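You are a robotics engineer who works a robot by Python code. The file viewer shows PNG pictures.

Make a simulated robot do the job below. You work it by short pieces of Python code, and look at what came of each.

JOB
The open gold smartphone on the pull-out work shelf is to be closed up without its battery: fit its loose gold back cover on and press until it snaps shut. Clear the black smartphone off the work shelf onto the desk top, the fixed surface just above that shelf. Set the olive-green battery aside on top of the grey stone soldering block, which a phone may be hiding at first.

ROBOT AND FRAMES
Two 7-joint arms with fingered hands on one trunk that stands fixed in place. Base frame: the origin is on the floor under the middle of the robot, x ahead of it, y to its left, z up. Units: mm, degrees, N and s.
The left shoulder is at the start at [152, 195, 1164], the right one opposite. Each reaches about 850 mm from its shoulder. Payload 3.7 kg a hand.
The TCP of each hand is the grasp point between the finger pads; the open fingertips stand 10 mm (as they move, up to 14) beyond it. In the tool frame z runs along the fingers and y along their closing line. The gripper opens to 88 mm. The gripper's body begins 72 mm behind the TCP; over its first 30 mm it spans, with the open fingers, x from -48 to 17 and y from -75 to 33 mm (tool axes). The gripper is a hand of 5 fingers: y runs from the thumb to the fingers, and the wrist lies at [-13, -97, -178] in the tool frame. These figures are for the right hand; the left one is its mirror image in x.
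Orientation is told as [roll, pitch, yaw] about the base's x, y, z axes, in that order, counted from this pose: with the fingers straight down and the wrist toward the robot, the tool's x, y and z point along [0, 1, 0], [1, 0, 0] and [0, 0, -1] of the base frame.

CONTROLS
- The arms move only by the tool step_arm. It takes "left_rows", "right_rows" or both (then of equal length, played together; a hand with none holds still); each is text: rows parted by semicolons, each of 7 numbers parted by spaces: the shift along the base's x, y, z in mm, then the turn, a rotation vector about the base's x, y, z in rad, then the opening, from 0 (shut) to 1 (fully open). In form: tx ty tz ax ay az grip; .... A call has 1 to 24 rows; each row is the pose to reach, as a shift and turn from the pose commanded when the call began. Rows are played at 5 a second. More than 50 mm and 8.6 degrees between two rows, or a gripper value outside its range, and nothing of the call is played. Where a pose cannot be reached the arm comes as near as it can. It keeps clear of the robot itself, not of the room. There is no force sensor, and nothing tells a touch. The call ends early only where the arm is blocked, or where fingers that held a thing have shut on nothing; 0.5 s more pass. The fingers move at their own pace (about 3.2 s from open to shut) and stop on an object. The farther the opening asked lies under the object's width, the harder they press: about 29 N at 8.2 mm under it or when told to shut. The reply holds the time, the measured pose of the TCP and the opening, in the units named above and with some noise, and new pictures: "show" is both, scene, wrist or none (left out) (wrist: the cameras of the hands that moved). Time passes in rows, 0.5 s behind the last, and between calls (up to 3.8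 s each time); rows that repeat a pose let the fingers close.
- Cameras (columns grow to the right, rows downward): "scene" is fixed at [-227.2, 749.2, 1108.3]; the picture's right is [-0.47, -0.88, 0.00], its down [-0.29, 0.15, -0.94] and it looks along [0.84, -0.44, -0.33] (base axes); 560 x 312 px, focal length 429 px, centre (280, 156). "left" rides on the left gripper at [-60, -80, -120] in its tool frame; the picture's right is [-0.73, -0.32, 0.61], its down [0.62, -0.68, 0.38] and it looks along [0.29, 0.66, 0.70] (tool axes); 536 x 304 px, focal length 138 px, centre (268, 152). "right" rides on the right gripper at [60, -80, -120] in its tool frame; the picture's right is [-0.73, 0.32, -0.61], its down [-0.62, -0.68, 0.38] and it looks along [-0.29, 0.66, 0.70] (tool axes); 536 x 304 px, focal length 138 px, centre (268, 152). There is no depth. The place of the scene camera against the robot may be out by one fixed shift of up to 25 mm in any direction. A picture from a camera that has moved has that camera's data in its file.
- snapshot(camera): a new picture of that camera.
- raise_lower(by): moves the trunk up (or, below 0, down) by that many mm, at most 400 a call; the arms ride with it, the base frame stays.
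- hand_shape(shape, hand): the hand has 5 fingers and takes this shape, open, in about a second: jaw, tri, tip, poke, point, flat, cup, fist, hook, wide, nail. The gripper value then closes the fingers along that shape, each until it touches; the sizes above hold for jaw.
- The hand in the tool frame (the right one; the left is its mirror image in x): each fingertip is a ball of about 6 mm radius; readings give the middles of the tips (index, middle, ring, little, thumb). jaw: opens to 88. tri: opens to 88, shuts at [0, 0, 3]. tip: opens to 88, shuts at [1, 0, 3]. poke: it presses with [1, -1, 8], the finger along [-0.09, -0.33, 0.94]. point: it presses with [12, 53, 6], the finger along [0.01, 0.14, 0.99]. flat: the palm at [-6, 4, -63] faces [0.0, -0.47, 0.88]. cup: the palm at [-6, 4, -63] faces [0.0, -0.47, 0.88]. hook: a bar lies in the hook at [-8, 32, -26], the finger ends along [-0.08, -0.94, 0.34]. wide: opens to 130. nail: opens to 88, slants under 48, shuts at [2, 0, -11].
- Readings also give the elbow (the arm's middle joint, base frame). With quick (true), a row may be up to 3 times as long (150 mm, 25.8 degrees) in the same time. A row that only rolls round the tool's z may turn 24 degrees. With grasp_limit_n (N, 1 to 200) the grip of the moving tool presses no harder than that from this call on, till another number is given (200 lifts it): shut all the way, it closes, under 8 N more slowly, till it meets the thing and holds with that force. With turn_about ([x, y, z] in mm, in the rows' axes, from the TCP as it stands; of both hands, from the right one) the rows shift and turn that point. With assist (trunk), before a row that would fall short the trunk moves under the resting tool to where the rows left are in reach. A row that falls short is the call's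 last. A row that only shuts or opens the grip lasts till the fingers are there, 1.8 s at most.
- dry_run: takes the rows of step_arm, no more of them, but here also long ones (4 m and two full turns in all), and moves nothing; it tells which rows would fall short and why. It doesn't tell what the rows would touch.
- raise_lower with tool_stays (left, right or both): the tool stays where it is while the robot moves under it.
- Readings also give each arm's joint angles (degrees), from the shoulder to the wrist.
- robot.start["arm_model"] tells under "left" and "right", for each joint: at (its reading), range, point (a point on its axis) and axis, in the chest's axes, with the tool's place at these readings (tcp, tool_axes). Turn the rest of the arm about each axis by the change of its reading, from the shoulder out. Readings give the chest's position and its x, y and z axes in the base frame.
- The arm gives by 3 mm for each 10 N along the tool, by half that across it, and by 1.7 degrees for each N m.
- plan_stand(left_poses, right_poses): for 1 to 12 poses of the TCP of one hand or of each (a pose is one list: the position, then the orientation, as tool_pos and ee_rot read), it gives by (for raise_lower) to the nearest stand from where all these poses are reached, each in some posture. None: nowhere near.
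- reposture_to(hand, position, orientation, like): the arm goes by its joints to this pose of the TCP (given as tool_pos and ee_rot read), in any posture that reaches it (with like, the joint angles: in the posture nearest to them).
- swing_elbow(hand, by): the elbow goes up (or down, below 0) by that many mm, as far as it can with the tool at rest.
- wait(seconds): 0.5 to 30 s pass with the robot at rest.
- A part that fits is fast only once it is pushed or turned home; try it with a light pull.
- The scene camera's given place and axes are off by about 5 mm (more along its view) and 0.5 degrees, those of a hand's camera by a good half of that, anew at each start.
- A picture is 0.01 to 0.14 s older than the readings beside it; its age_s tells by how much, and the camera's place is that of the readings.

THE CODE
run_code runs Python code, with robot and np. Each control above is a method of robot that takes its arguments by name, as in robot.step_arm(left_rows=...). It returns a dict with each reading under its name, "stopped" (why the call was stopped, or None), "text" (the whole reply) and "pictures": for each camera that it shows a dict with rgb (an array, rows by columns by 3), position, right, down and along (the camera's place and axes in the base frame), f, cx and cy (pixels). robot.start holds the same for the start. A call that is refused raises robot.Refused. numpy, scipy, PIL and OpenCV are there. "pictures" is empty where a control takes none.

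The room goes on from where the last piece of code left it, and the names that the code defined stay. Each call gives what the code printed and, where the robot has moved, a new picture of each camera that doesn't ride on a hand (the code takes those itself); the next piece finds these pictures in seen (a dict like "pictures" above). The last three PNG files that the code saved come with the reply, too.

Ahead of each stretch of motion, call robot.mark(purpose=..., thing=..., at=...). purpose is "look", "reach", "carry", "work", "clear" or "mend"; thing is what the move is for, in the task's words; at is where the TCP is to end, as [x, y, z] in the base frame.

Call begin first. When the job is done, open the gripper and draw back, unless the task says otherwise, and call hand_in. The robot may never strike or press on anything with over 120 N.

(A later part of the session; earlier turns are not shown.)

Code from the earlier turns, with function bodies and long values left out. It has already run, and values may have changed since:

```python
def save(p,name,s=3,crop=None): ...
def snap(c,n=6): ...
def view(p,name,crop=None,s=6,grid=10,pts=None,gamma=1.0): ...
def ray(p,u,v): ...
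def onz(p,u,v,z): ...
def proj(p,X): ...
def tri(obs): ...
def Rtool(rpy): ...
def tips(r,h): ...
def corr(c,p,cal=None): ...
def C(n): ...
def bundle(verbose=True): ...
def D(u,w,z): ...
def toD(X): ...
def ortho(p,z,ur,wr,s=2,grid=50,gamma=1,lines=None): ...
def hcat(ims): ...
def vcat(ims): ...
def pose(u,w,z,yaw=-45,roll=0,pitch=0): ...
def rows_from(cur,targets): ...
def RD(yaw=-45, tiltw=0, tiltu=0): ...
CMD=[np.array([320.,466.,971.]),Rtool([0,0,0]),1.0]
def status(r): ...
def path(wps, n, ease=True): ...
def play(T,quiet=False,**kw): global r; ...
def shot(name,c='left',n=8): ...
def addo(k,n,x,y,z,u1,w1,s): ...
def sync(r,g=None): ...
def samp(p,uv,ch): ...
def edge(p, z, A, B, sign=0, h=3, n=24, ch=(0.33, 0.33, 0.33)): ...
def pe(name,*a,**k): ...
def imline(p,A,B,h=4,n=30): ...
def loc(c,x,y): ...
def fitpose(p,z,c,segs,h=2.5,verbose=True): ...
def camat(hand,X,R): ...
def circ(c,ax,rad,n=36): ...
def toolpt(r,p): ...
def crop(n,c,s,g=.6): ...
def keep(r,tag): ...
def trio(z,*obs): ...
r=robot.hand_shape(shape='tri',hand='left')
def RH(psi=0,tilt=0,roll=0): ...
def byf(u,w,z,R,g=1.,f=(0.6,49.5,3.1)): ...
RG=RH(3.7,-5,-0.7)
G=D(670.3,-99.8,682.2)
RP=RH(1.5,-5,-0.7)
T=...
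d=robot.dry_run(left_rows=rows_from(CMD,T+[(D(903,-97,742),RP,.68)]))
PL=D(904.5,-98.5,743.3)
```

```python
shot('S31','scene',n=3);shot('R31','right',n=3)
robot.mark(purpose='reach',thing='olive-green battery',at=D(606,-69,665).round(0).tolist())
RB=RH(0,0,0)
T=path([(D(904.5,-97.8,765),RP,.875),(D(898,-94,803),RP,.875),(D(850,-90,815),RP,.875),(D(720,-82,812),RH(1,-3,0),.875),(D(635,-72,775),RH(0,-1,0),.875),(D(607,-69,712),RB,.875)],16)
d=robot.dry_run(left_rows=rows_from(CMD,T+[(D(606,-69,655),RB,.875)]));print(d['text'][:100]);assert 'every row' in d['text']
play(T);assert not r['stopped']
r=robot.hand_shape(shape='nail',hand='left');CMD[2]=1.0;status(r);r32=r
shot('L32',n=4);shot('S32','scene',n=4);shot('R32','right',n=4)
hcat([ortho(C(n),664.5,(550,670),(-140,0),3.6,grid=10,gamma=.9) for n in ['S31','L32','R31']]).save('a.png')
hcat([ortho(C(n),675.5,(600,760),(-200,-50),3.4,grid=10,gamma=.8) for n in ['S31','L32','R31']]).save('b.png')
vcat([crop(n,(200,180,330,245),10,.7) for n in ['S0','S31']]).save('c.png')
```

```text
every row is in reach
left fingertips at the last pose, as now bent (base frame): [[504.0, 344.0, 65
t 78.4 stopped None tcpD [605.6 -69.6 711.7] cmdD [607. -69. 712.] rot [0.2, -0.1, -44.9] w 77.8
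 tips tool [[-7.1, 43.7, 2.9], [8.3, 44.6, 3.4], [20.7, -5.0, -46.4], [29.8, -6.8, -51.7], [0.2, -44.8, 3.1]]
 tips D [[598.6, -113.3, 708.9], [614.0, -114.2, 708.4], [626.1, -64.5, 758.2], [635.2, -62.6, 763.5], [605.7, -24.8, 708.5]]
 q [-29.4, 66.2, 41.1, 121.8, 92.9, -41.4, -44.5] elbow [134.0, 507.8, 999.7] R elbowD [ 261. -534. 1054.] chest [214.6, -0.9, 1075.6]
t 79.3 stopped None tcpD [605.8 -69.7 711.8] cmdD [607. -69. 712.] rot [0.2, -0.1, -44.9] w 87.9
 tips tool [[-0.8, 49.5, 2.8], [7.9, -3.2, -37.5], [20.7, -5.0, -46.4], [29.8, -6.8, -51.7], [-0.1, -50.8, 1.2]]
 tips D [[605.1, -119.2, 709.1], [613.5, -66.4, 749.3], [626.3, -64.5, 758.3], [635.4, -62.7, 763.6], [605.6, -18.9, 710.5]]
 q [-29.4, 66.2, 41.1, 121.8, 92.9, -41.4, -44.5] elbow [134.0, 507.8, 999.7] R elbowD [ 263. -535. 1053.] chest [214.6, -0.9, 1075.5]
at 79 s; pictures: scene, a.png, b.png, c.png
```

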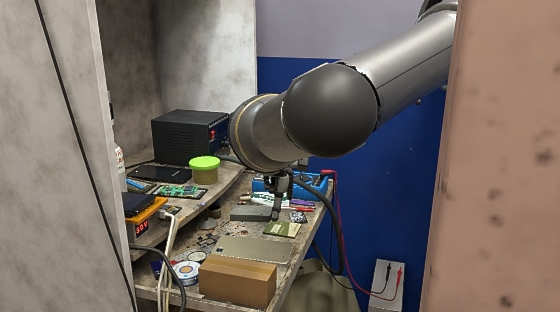

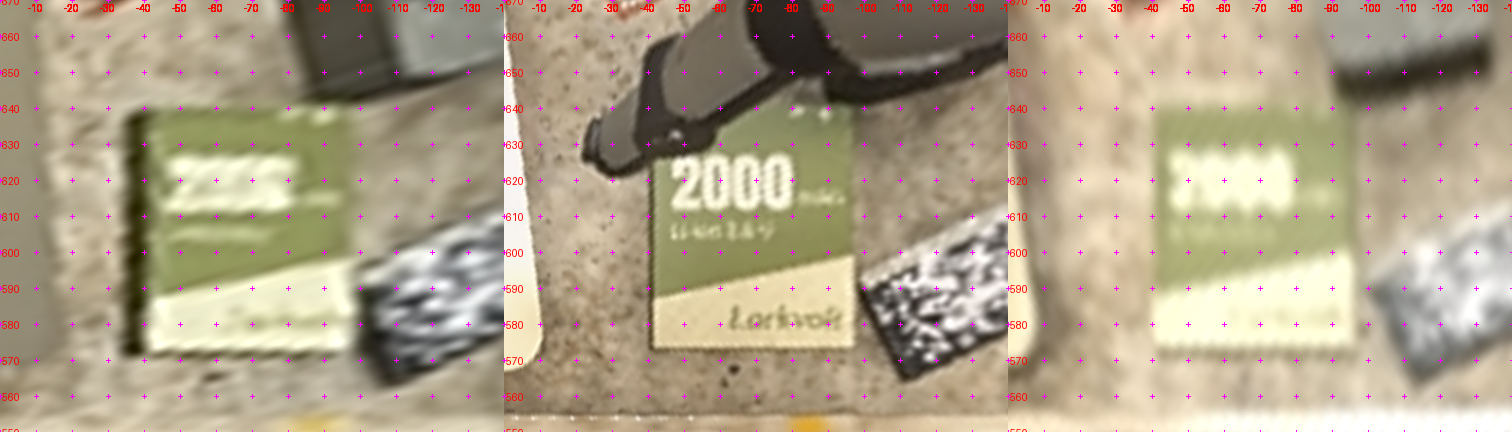

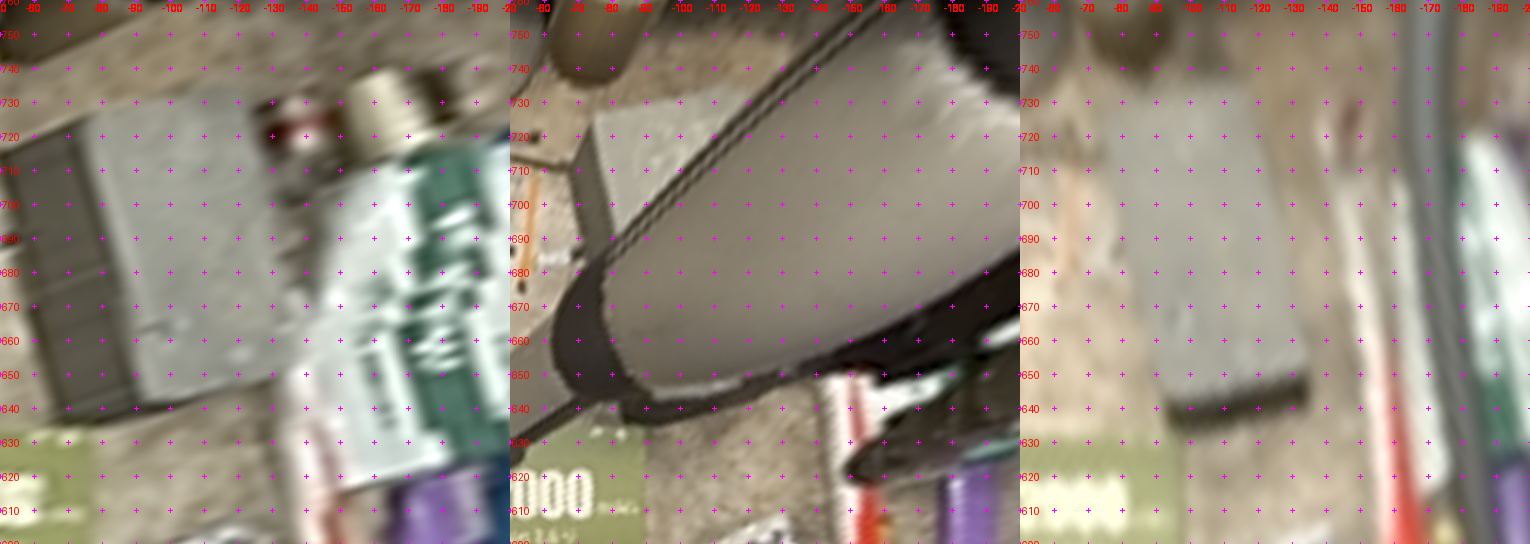

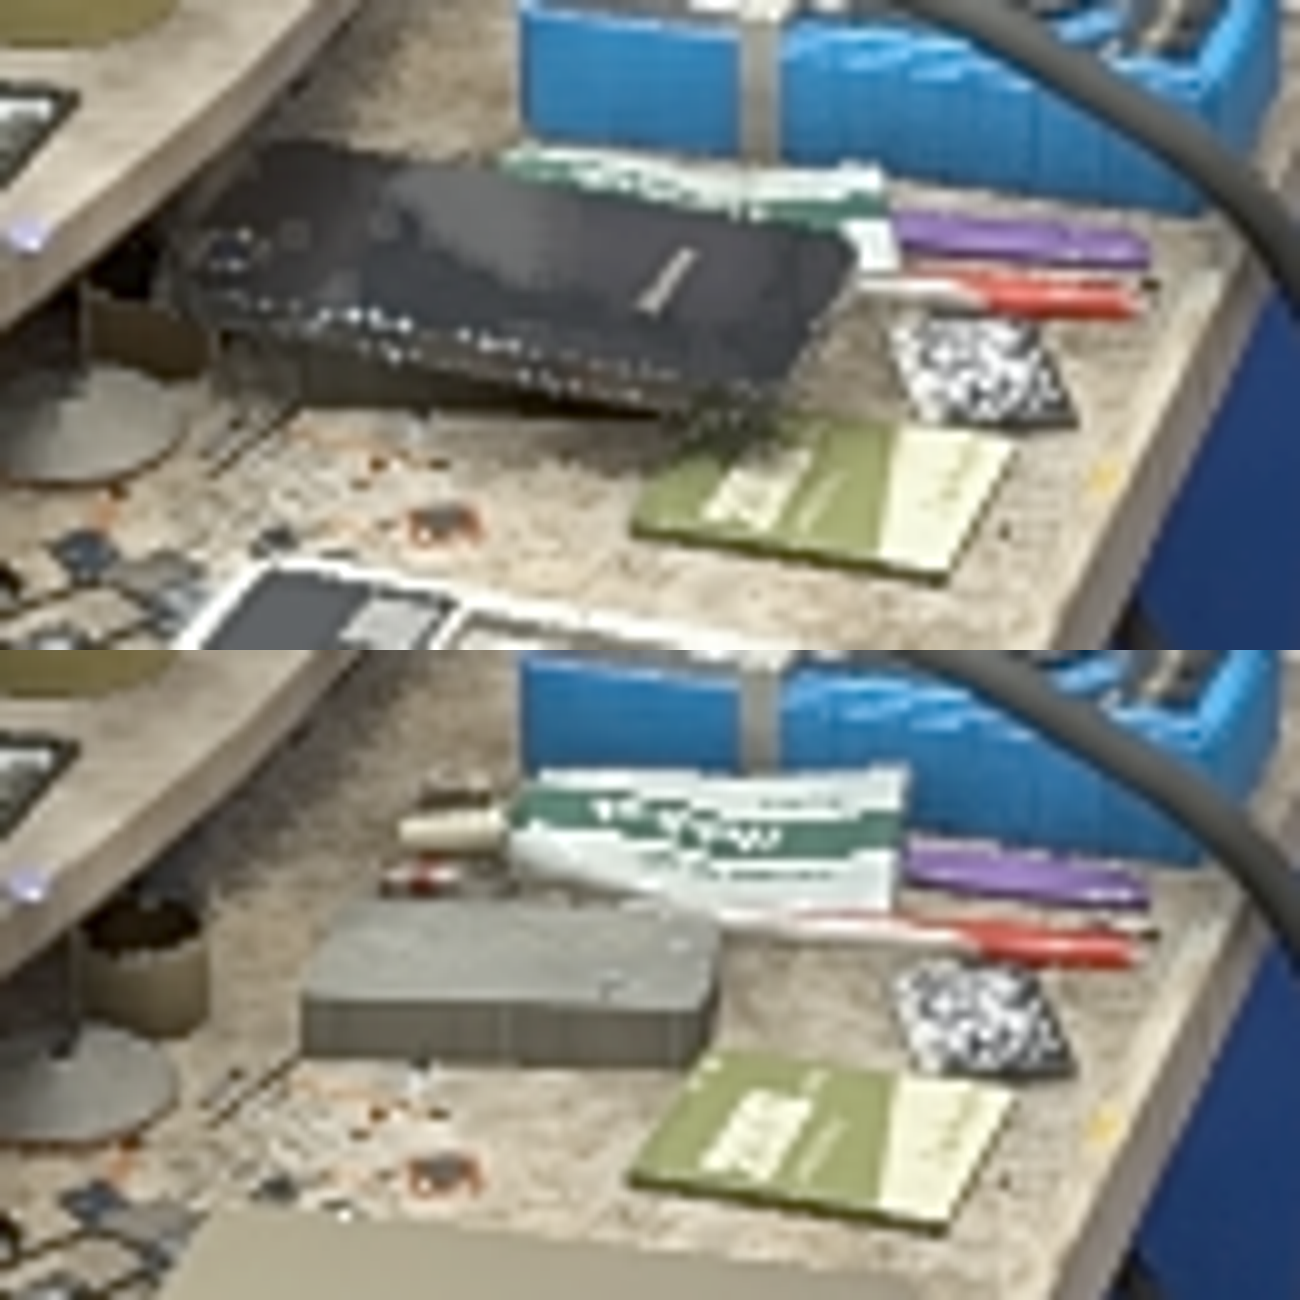

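```python
play(path([(D(607.5,-68.7,680),RB,.75)],4));r33=r
shot('L33',n=4);shot('S33','scene',n=4);shot('R33','right',n=4)
view(C('R33'),'a.png',(130,50,230,140),11,gamma=.8,pts=proj(C('R33'),tips(r,'left')))
view(C('L33'),'b.png',(220,110,350,240),8,gamma=.6,pts=proj(C('L33'),tips(r,'left')))
view(C('S33'),'c.png',(240,185,320,250),14,gamma=.6,pts=proj(C('S33'),tips(r,'left')))
```

```text
t 80.6 stopped None tcpD [608.  -68.5 680.5] cmdD [607.5 -68.7 680. ] rot [0.2, -0.1, -44.9] w 69.8
 tips tool [[-1.1, 37.0, 3.6], [8.1, -2.1, -40.5], [21.6, -6.5, -47.0], [31.2, -5.3, -51.4], [-0.4, -38.8, 3.0]]
 tips D [[607.0, -105.5, 677.0], [616.0, -66.3, 721.0], [629.5, -61.9, 727.6], [639.1, -63.1, 732.0], [607.6, -29.7, 677.4]]
 q [-26.7, 69.0, 32.7, 117.7, 93.8, -35.5, -47.6] elbow [148.9, 510.7, 996.4] R elbowD [ 264. -533. 1052.] chest [214.6, -0.9, 1075.5]
at 81 s; pictures: scene, a.png, b.png, c.png
```

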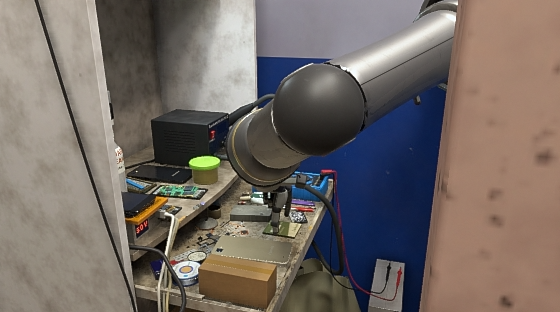

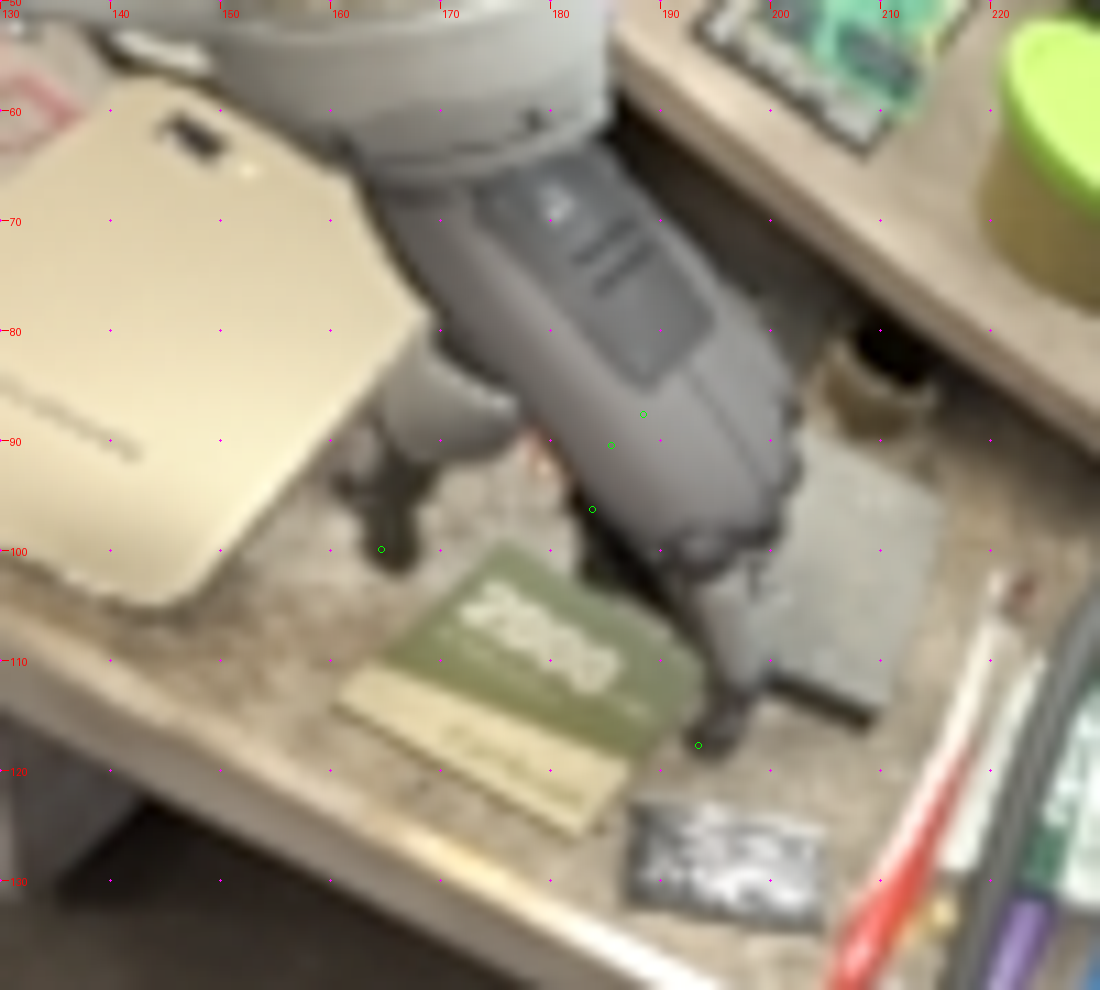

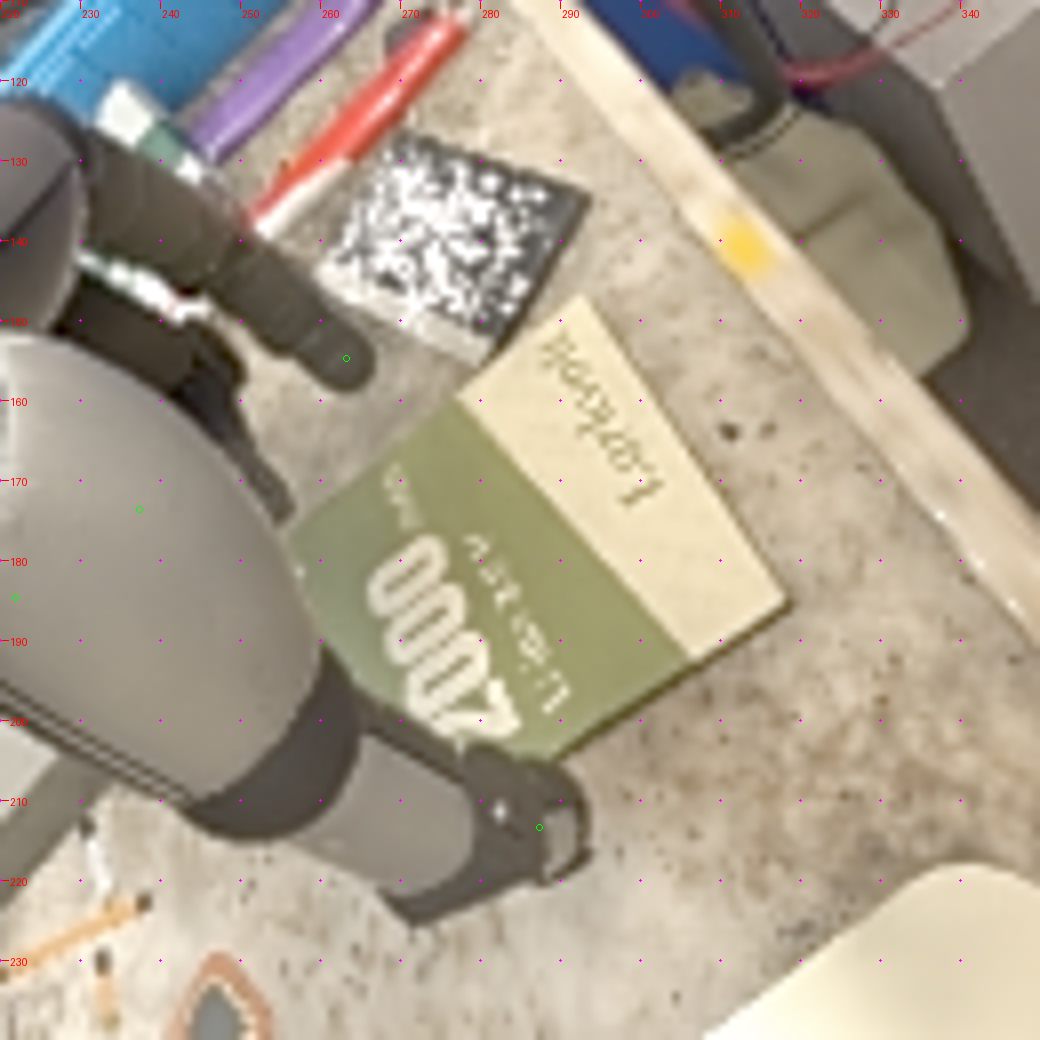

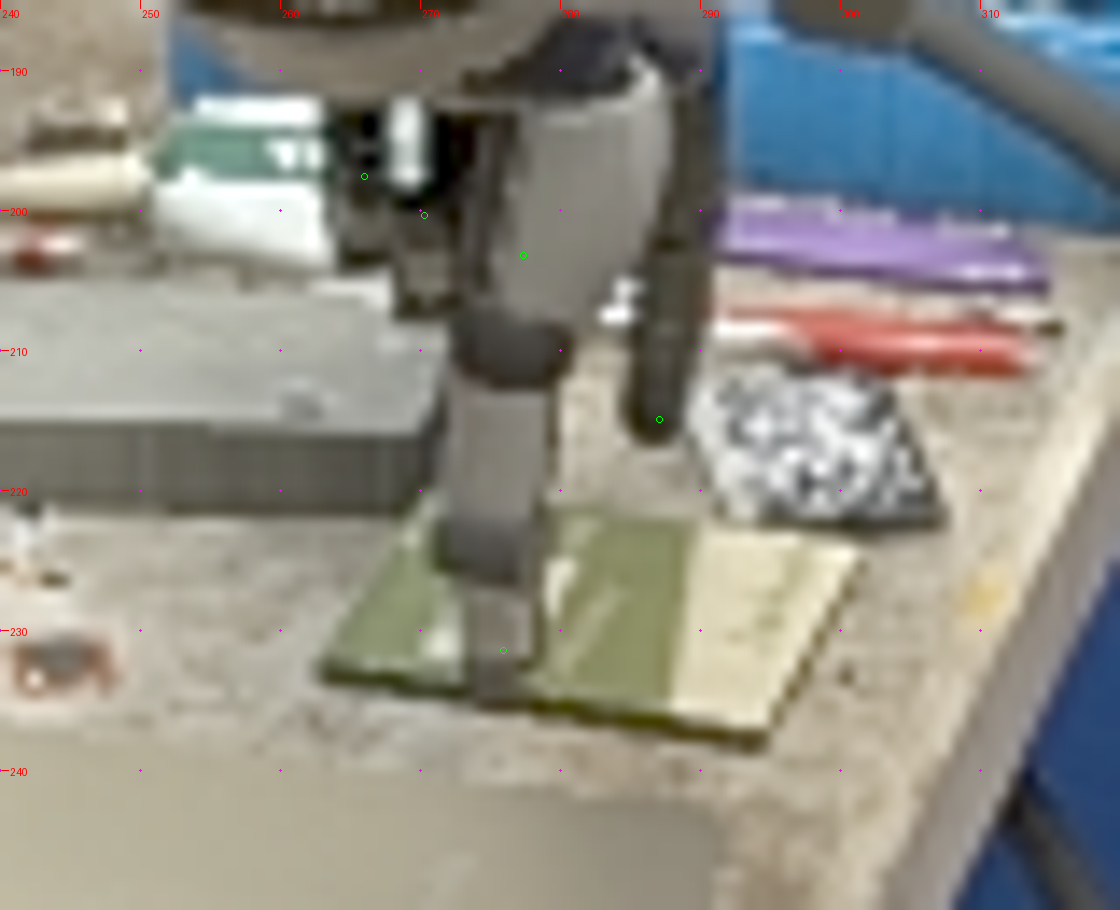

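```python
GB=D(606.3,-70.3,667.5)
play(path([(D(606.3,-70.3,674),RB,.75),(GB,RB,.75)],3)+[(GB,RB,0)],grasp_limit_n=5,show='both');keep(r,'34');r34=r
shot('R34','right',n=1)
view(C('R34'),'a.png',(130,60,230,140),11,gamma=.8,pts=proj(C('R34'),tips(r,'left')))
view(C('L34'),'b.png',(220,110,350,240),7,gamma=.6,pts=proj(C('L34'),tips(r,'left')))
view(C('S34'),'c.png',(240,195,320,250),14,gamma=.6,pts=proj(C('S34'),tips(r,'left')))
```

```text
t 84.7 stopped None tcpD [607.5 -71.2 668.1] cmdD [606.3 -70.3 667.5] rot [0.2, -0.1, -44.9] w 0.1
 tips tool [[-3.2, 3.9, -10.6], [7.7, -2.7, -38.9], [21.6, -6.5, -47.0], [31.2, -5.3, -51.4], [-2.4, -6.0, -11.0]]
 tips D [[604.2, -75.1, 678.7], [615.0, -68.4, 707.0], [628.9, -64.6, 715.2], [638.5, -65.8, 719.6], [605.0, -65.2, 679.1]]
 q [-26.7, 71.5, 29.4, 116.5, 94.5, -31.6, -48.0] elbow [157.2, 513.3, 998.9] R elbowD [ 268. -538. 1049.] chest [214.7, 0.3, 1074.7]
at 85 s; pictures: scene, a.png, b.png, c.png
```

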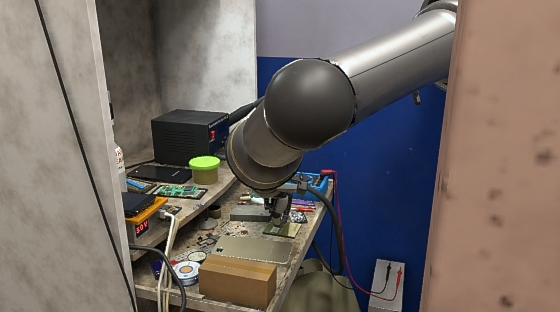

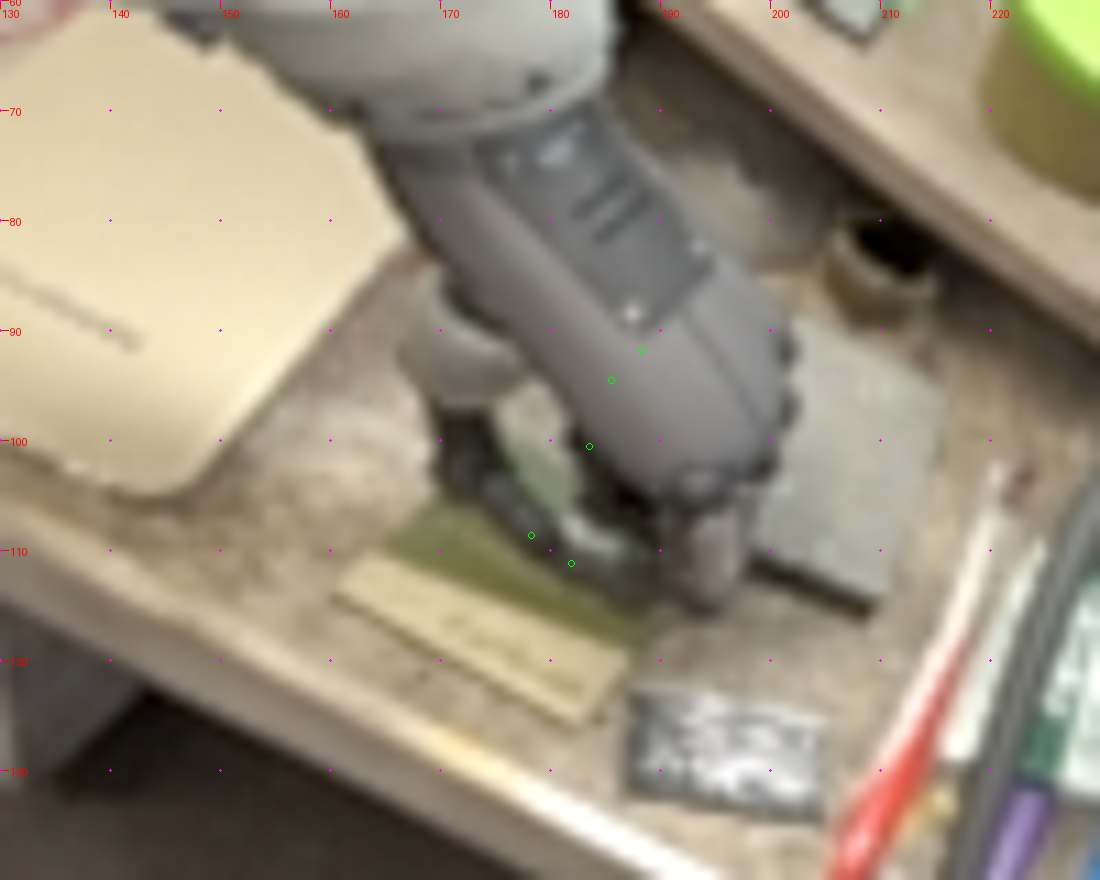

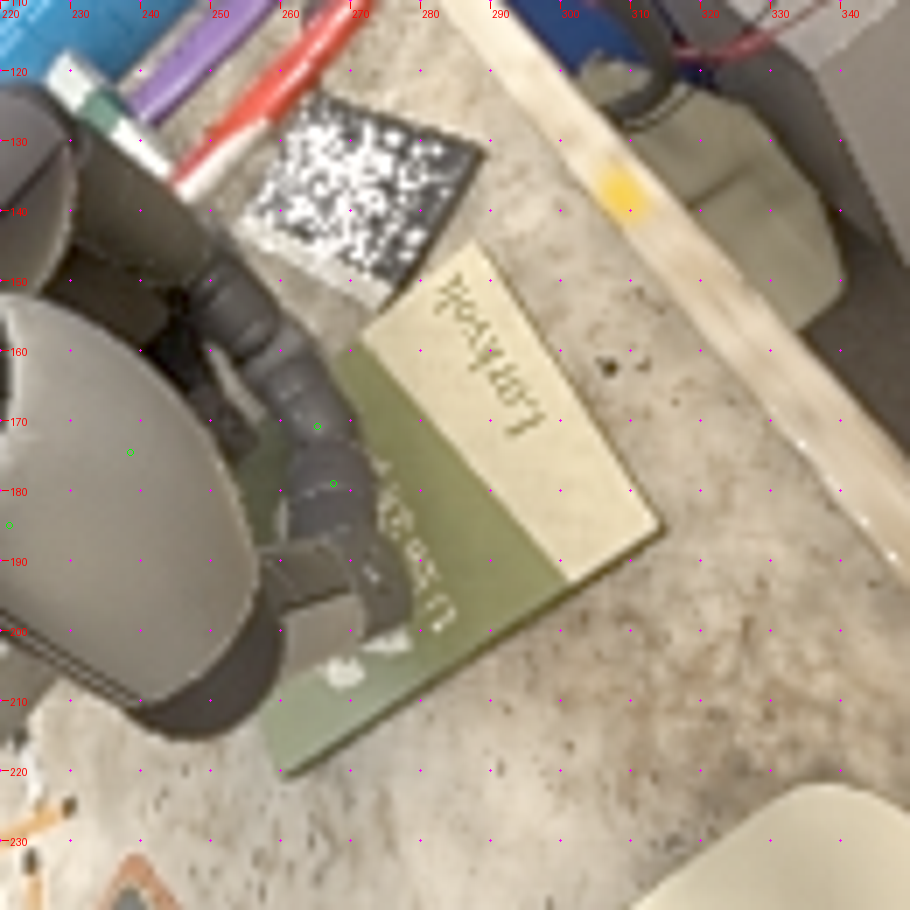

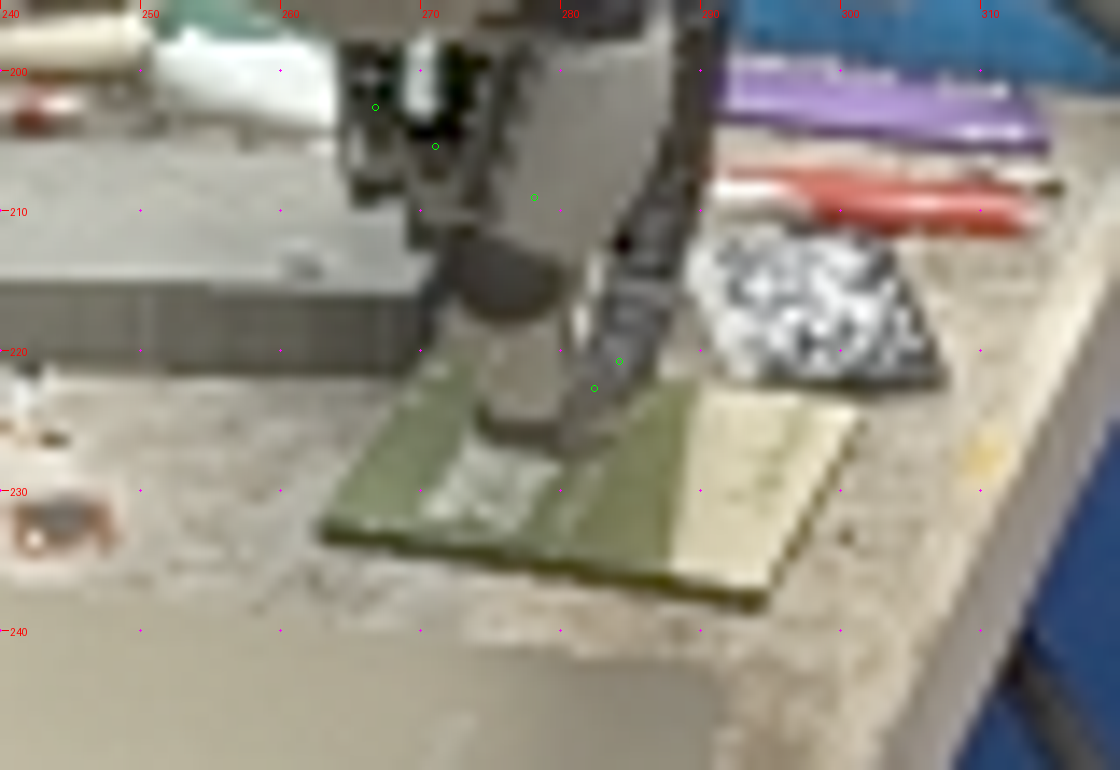

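```python
robot.mark(purpose='mend',thing='olive-green battery',at=D(606,-70,664).round(0).tolist())
play([(GB+D(0,0,2),RB,.68)]*2);r35=r
shot('L35',n=3);shot('R35','right',n=3)
view(C('R35'),'a.png',(130,60,230,140),11,gamma=.8,pts=proj(C('R35'),tips(r,'left')))
view(C('L35'),'b.png',(220,110,350,240),7,gamma=.6,pts=proj(C('L35'),tips(r,'left')))
ortho(C('L35'),664.5,(550,670),(-140,0),6,grid=10,gamma=.9).save('c.png')
```

```text
t 85.5 stopped None tcpD [606.8 -70.8 669.6] cmdD [606.3 -70.3 669.5] rot [0.2, -0.1, -44.9] w 59.0
 tips tool [[0.3, 35.1, -4.2], [7.0, -3.0, -40.3], [21.6, -6.5, -47.0], [31.2, -5.3, -51.4], [-0.5, -35.0, -4.9]]
 tips D [[607.1, -105.9, 673.9], [613.6, -67.7, 709.9], [628.2, -64.2, 716.7], [637.8, -65.3, 721.1], [606.2, -35.8, 674.4]]
 q [-27.0, 71.0, 30.2, 116.8, 94.4, -32.2, -48.0] elbow [154.5, 515.7, 1000.3] R elbowD [ 268. -538. 1049.] chest [214.8, 0.3, 1074.7]
at 85 s; pictures: scene, a.png, b.png, c.png
```

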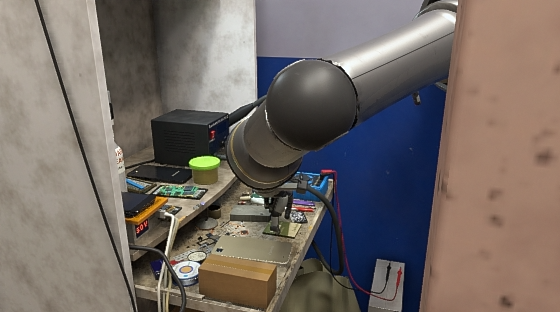

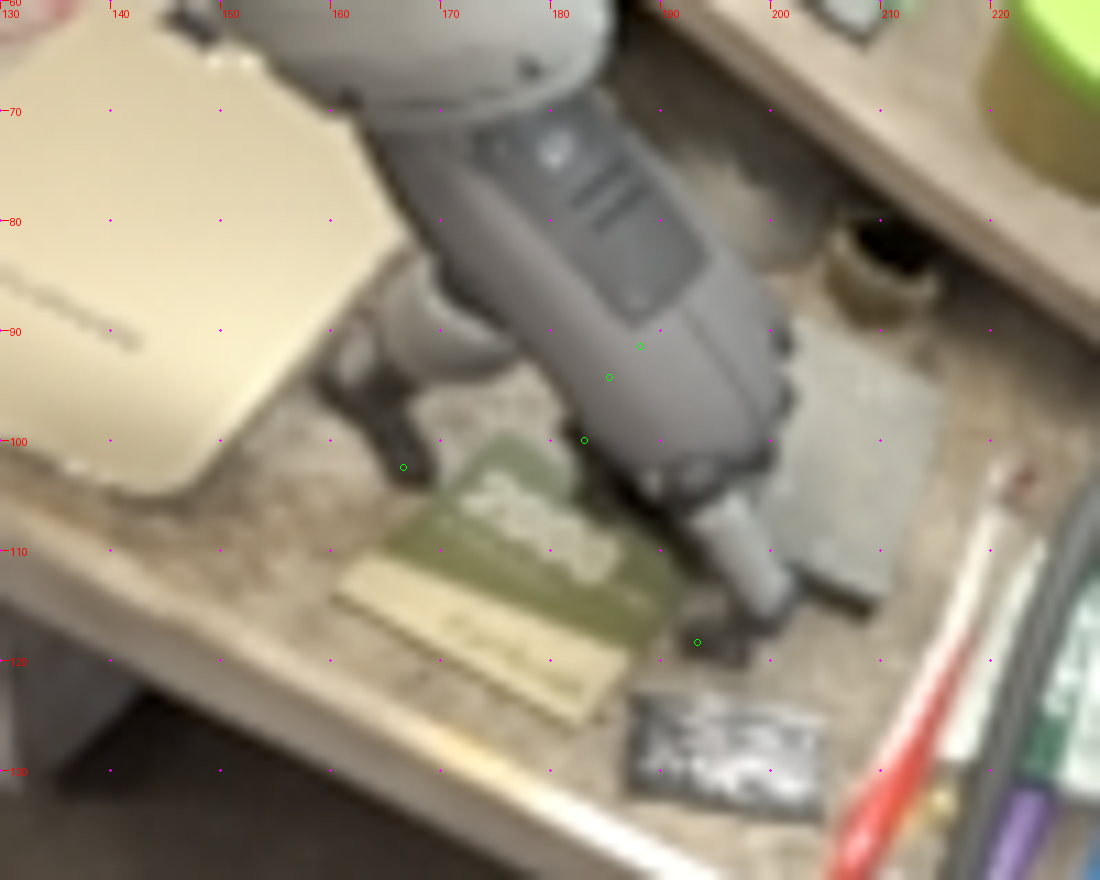

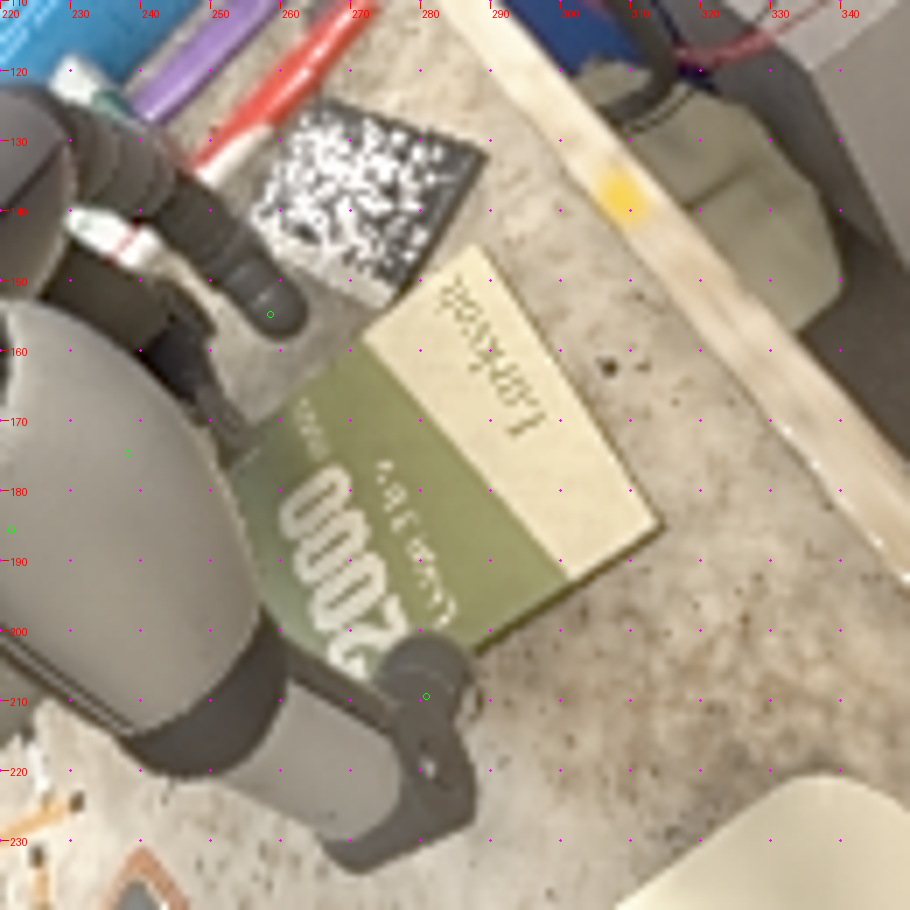

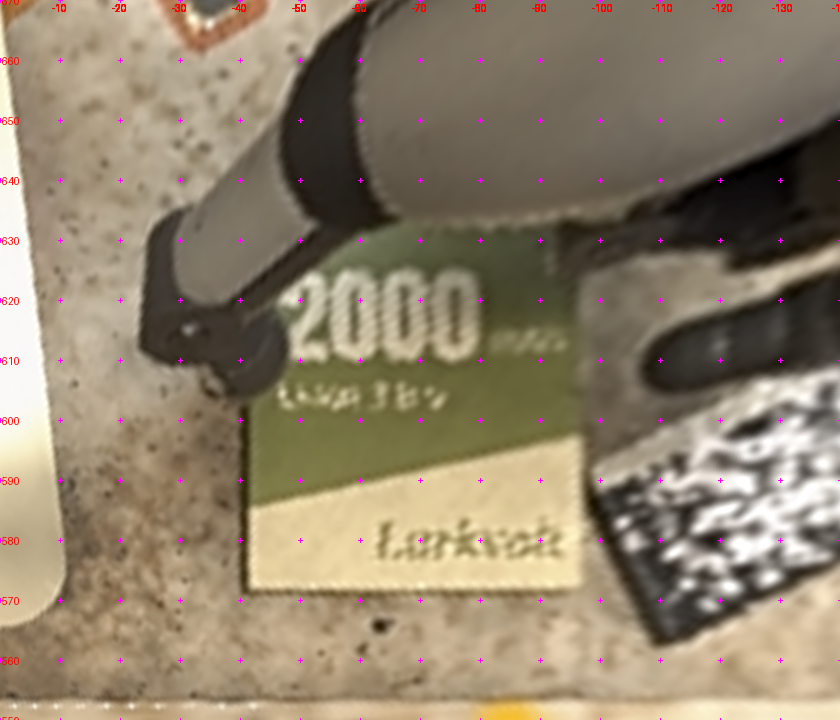

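```python
GB=D(605,-68.4,659)
play([(D(605,-68.4,668),RB,.68),(D(605,-68.4,663),RB,.68),(GB,RB,.68),(GB,RB,.5)],grasp_limit_n=5,show='both');keep(r,'36');r36=r
shot('R36','right',n=1)
view(C('R36'),'a.png',(130,60,230,140),11,gamma=.8,pts=proj(C('R36'),tips(r,'left')))
view(C('L36'),'b.png',(220,110,350,240),7,gamma=.6,pts=proj(C('L36'),tips(r,'left')))
view(C('S36'),'c.png',(240,195,320,250),14,gamma=.6,pts=proj(C('S36'),tips(r,'left')))
```

```text
t 87.4 stopped None tcpD [605.7 -69.2 662.5] cmdD [605.  -68.4 659. ] rot [0.3, -0.3, -44.9] w 50.4
 tips tool [[1.1, 31.4, -9.1], [7.6, -2.3, -43.5], [20.8, -6.2, -48.5], [29.7, -6.0, -54.0], [-0.6, -29.4, -10.0]]
 tips D [[606.8, -100.5, 671.8], [613.1, -66.6, 706.0], [626.2, -62.7, 711.1], [635.1, -62.8, 716.6], [605.0, -39.7, 672.3]]
 q [-26.0, 71.4, 27.8, 115.9, 95.0, -30.6, -49.2] elbow [158.2, 515.5, 996.5] R elbowD [ 268. -538. 1049.] chest [214.5, 0.2, 1074.8]
at 87 s; pictures: scene, a.png, b.png, c.png
```

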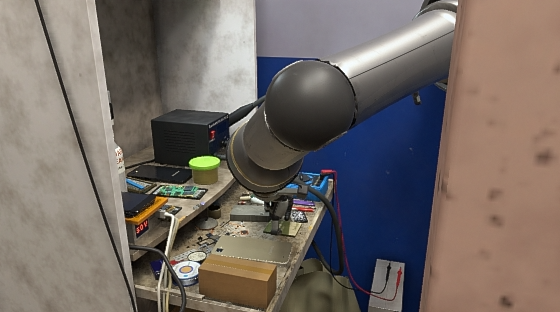

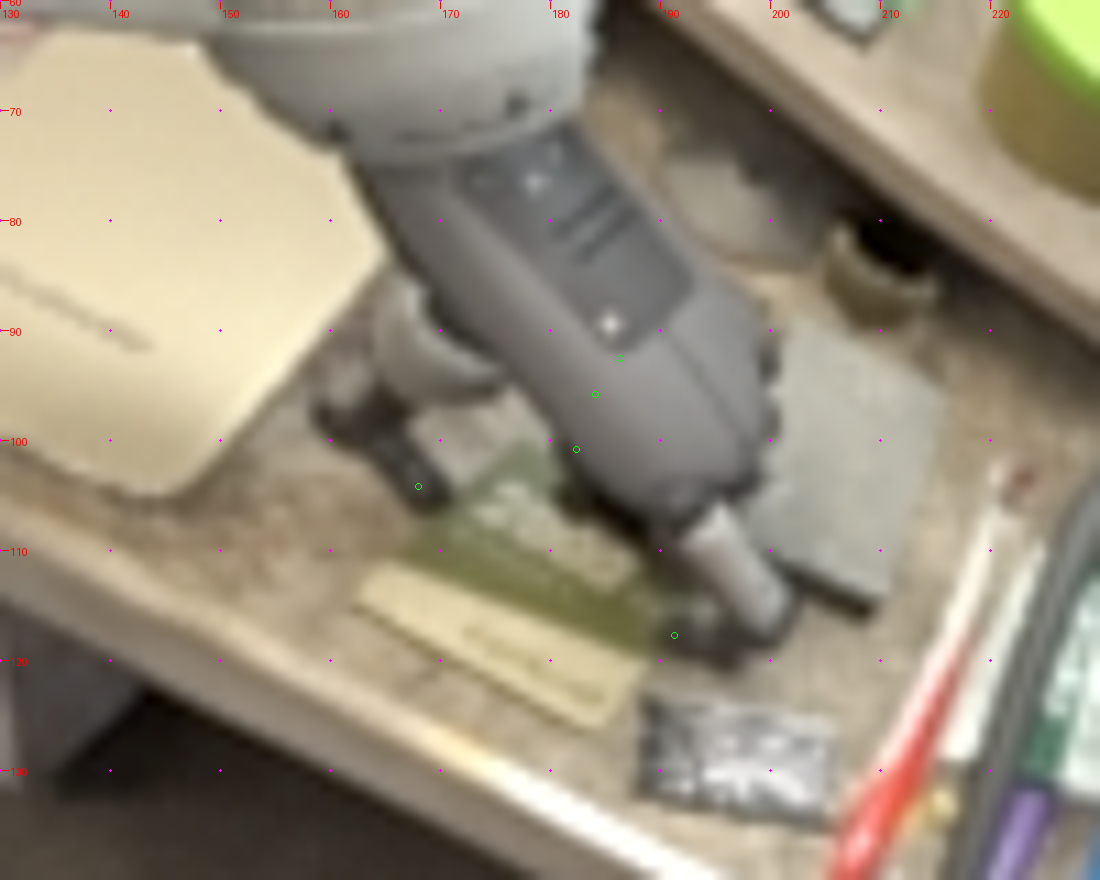

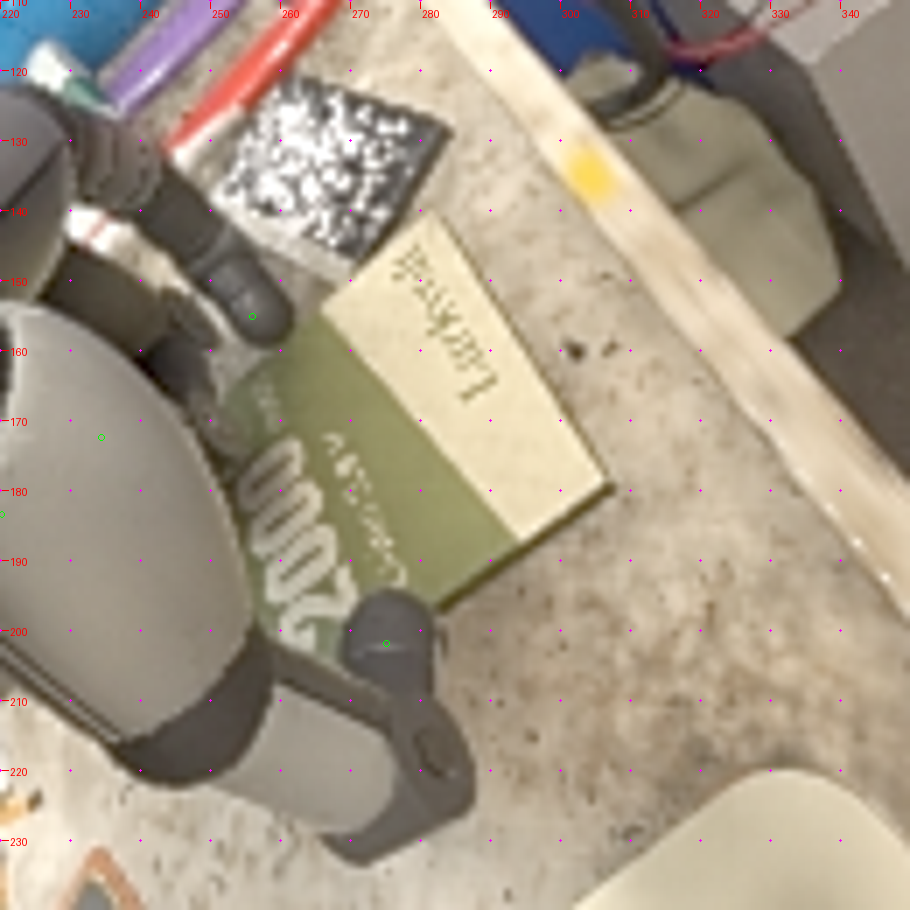

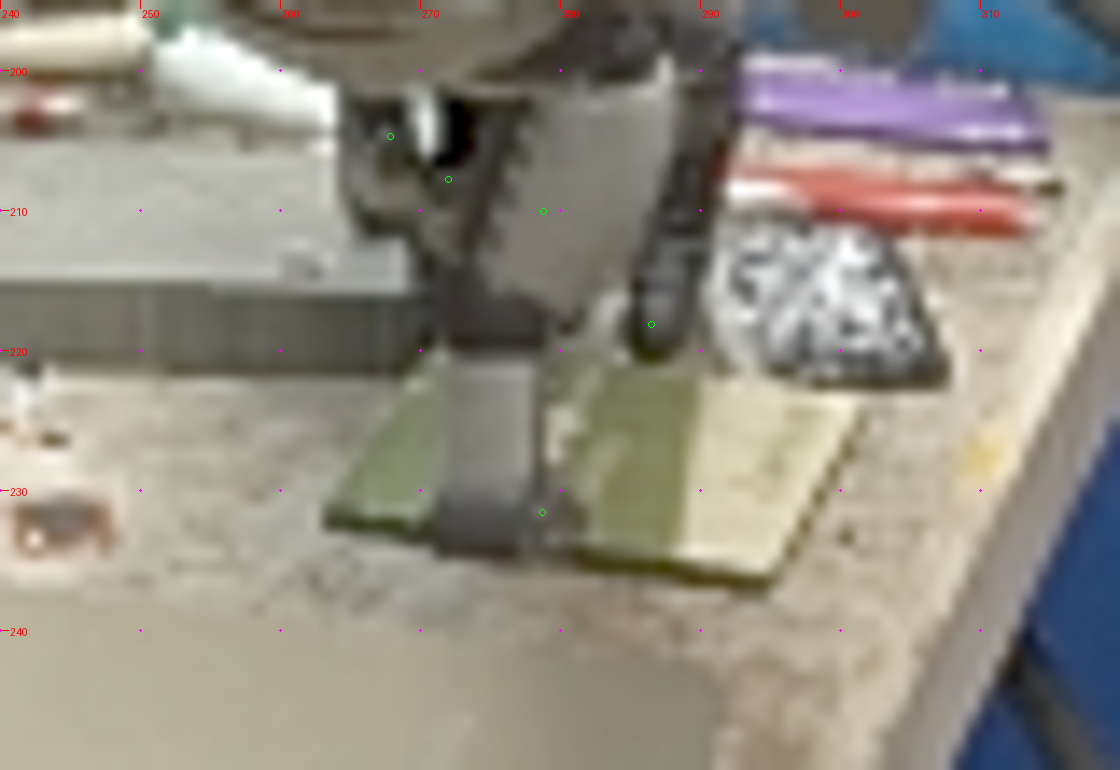

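```python
robot.mark(purpose='carry',thing='olive-green battery',at=D(689,-104,678).round(0).tolist())
play([(D(605,-68.4,z),RB,.4) for z in (660.5,662.5,666,672,679,684)],show='both');keep(r,'37');r37=r
shot('R37','right',n=1)
view(C('R37'),'a.png',(130,60,230,140),11,gamma=.8,pts=proj(C('R37'),tips(r,'left')))
view(C('L37'),'b.png',(220,110,350,240),7,gamma=.6,pts=proj(C('L37'),tips(r,'left')))
view(C('S37'),'c.png',(240,185,320,250),14,gamma=.6,pts=proj(C('S37'),tips(r,'left')))
```

```text
t 89.1 stopped None tcpD [605.2 -69.1 684.2] cmdD [605.  -68.4 684. ] rot [0.2, -0.1, -44.9] w 47.2
 tips tool [[-0.3, 32.8, -8.3], [6.7, -1.7, -47.5], [21.0, -5.0, -53.2], [31.2, -5.1, -58.2], [-0.6, -28.3, -10.8]]
 tips D [[604.9, -101.9, 692.6], [611.7, -67.3, 731.7], [626.0, -64.0, 737.5], [636.2, -63.8, 742.5], [604.5, -40.8, 694.9]]
 q [-28.2, 68.6, 34.7, 118.9, 93.3, -36.0, -46.8] elbow [145.8, 510.2, 995.9] R elbowD [ 268. -538. 1049.] chest [214.7, 0.3, 1074.7]
at 89 s; pictures: scene, a.png, b.png, c.png
```

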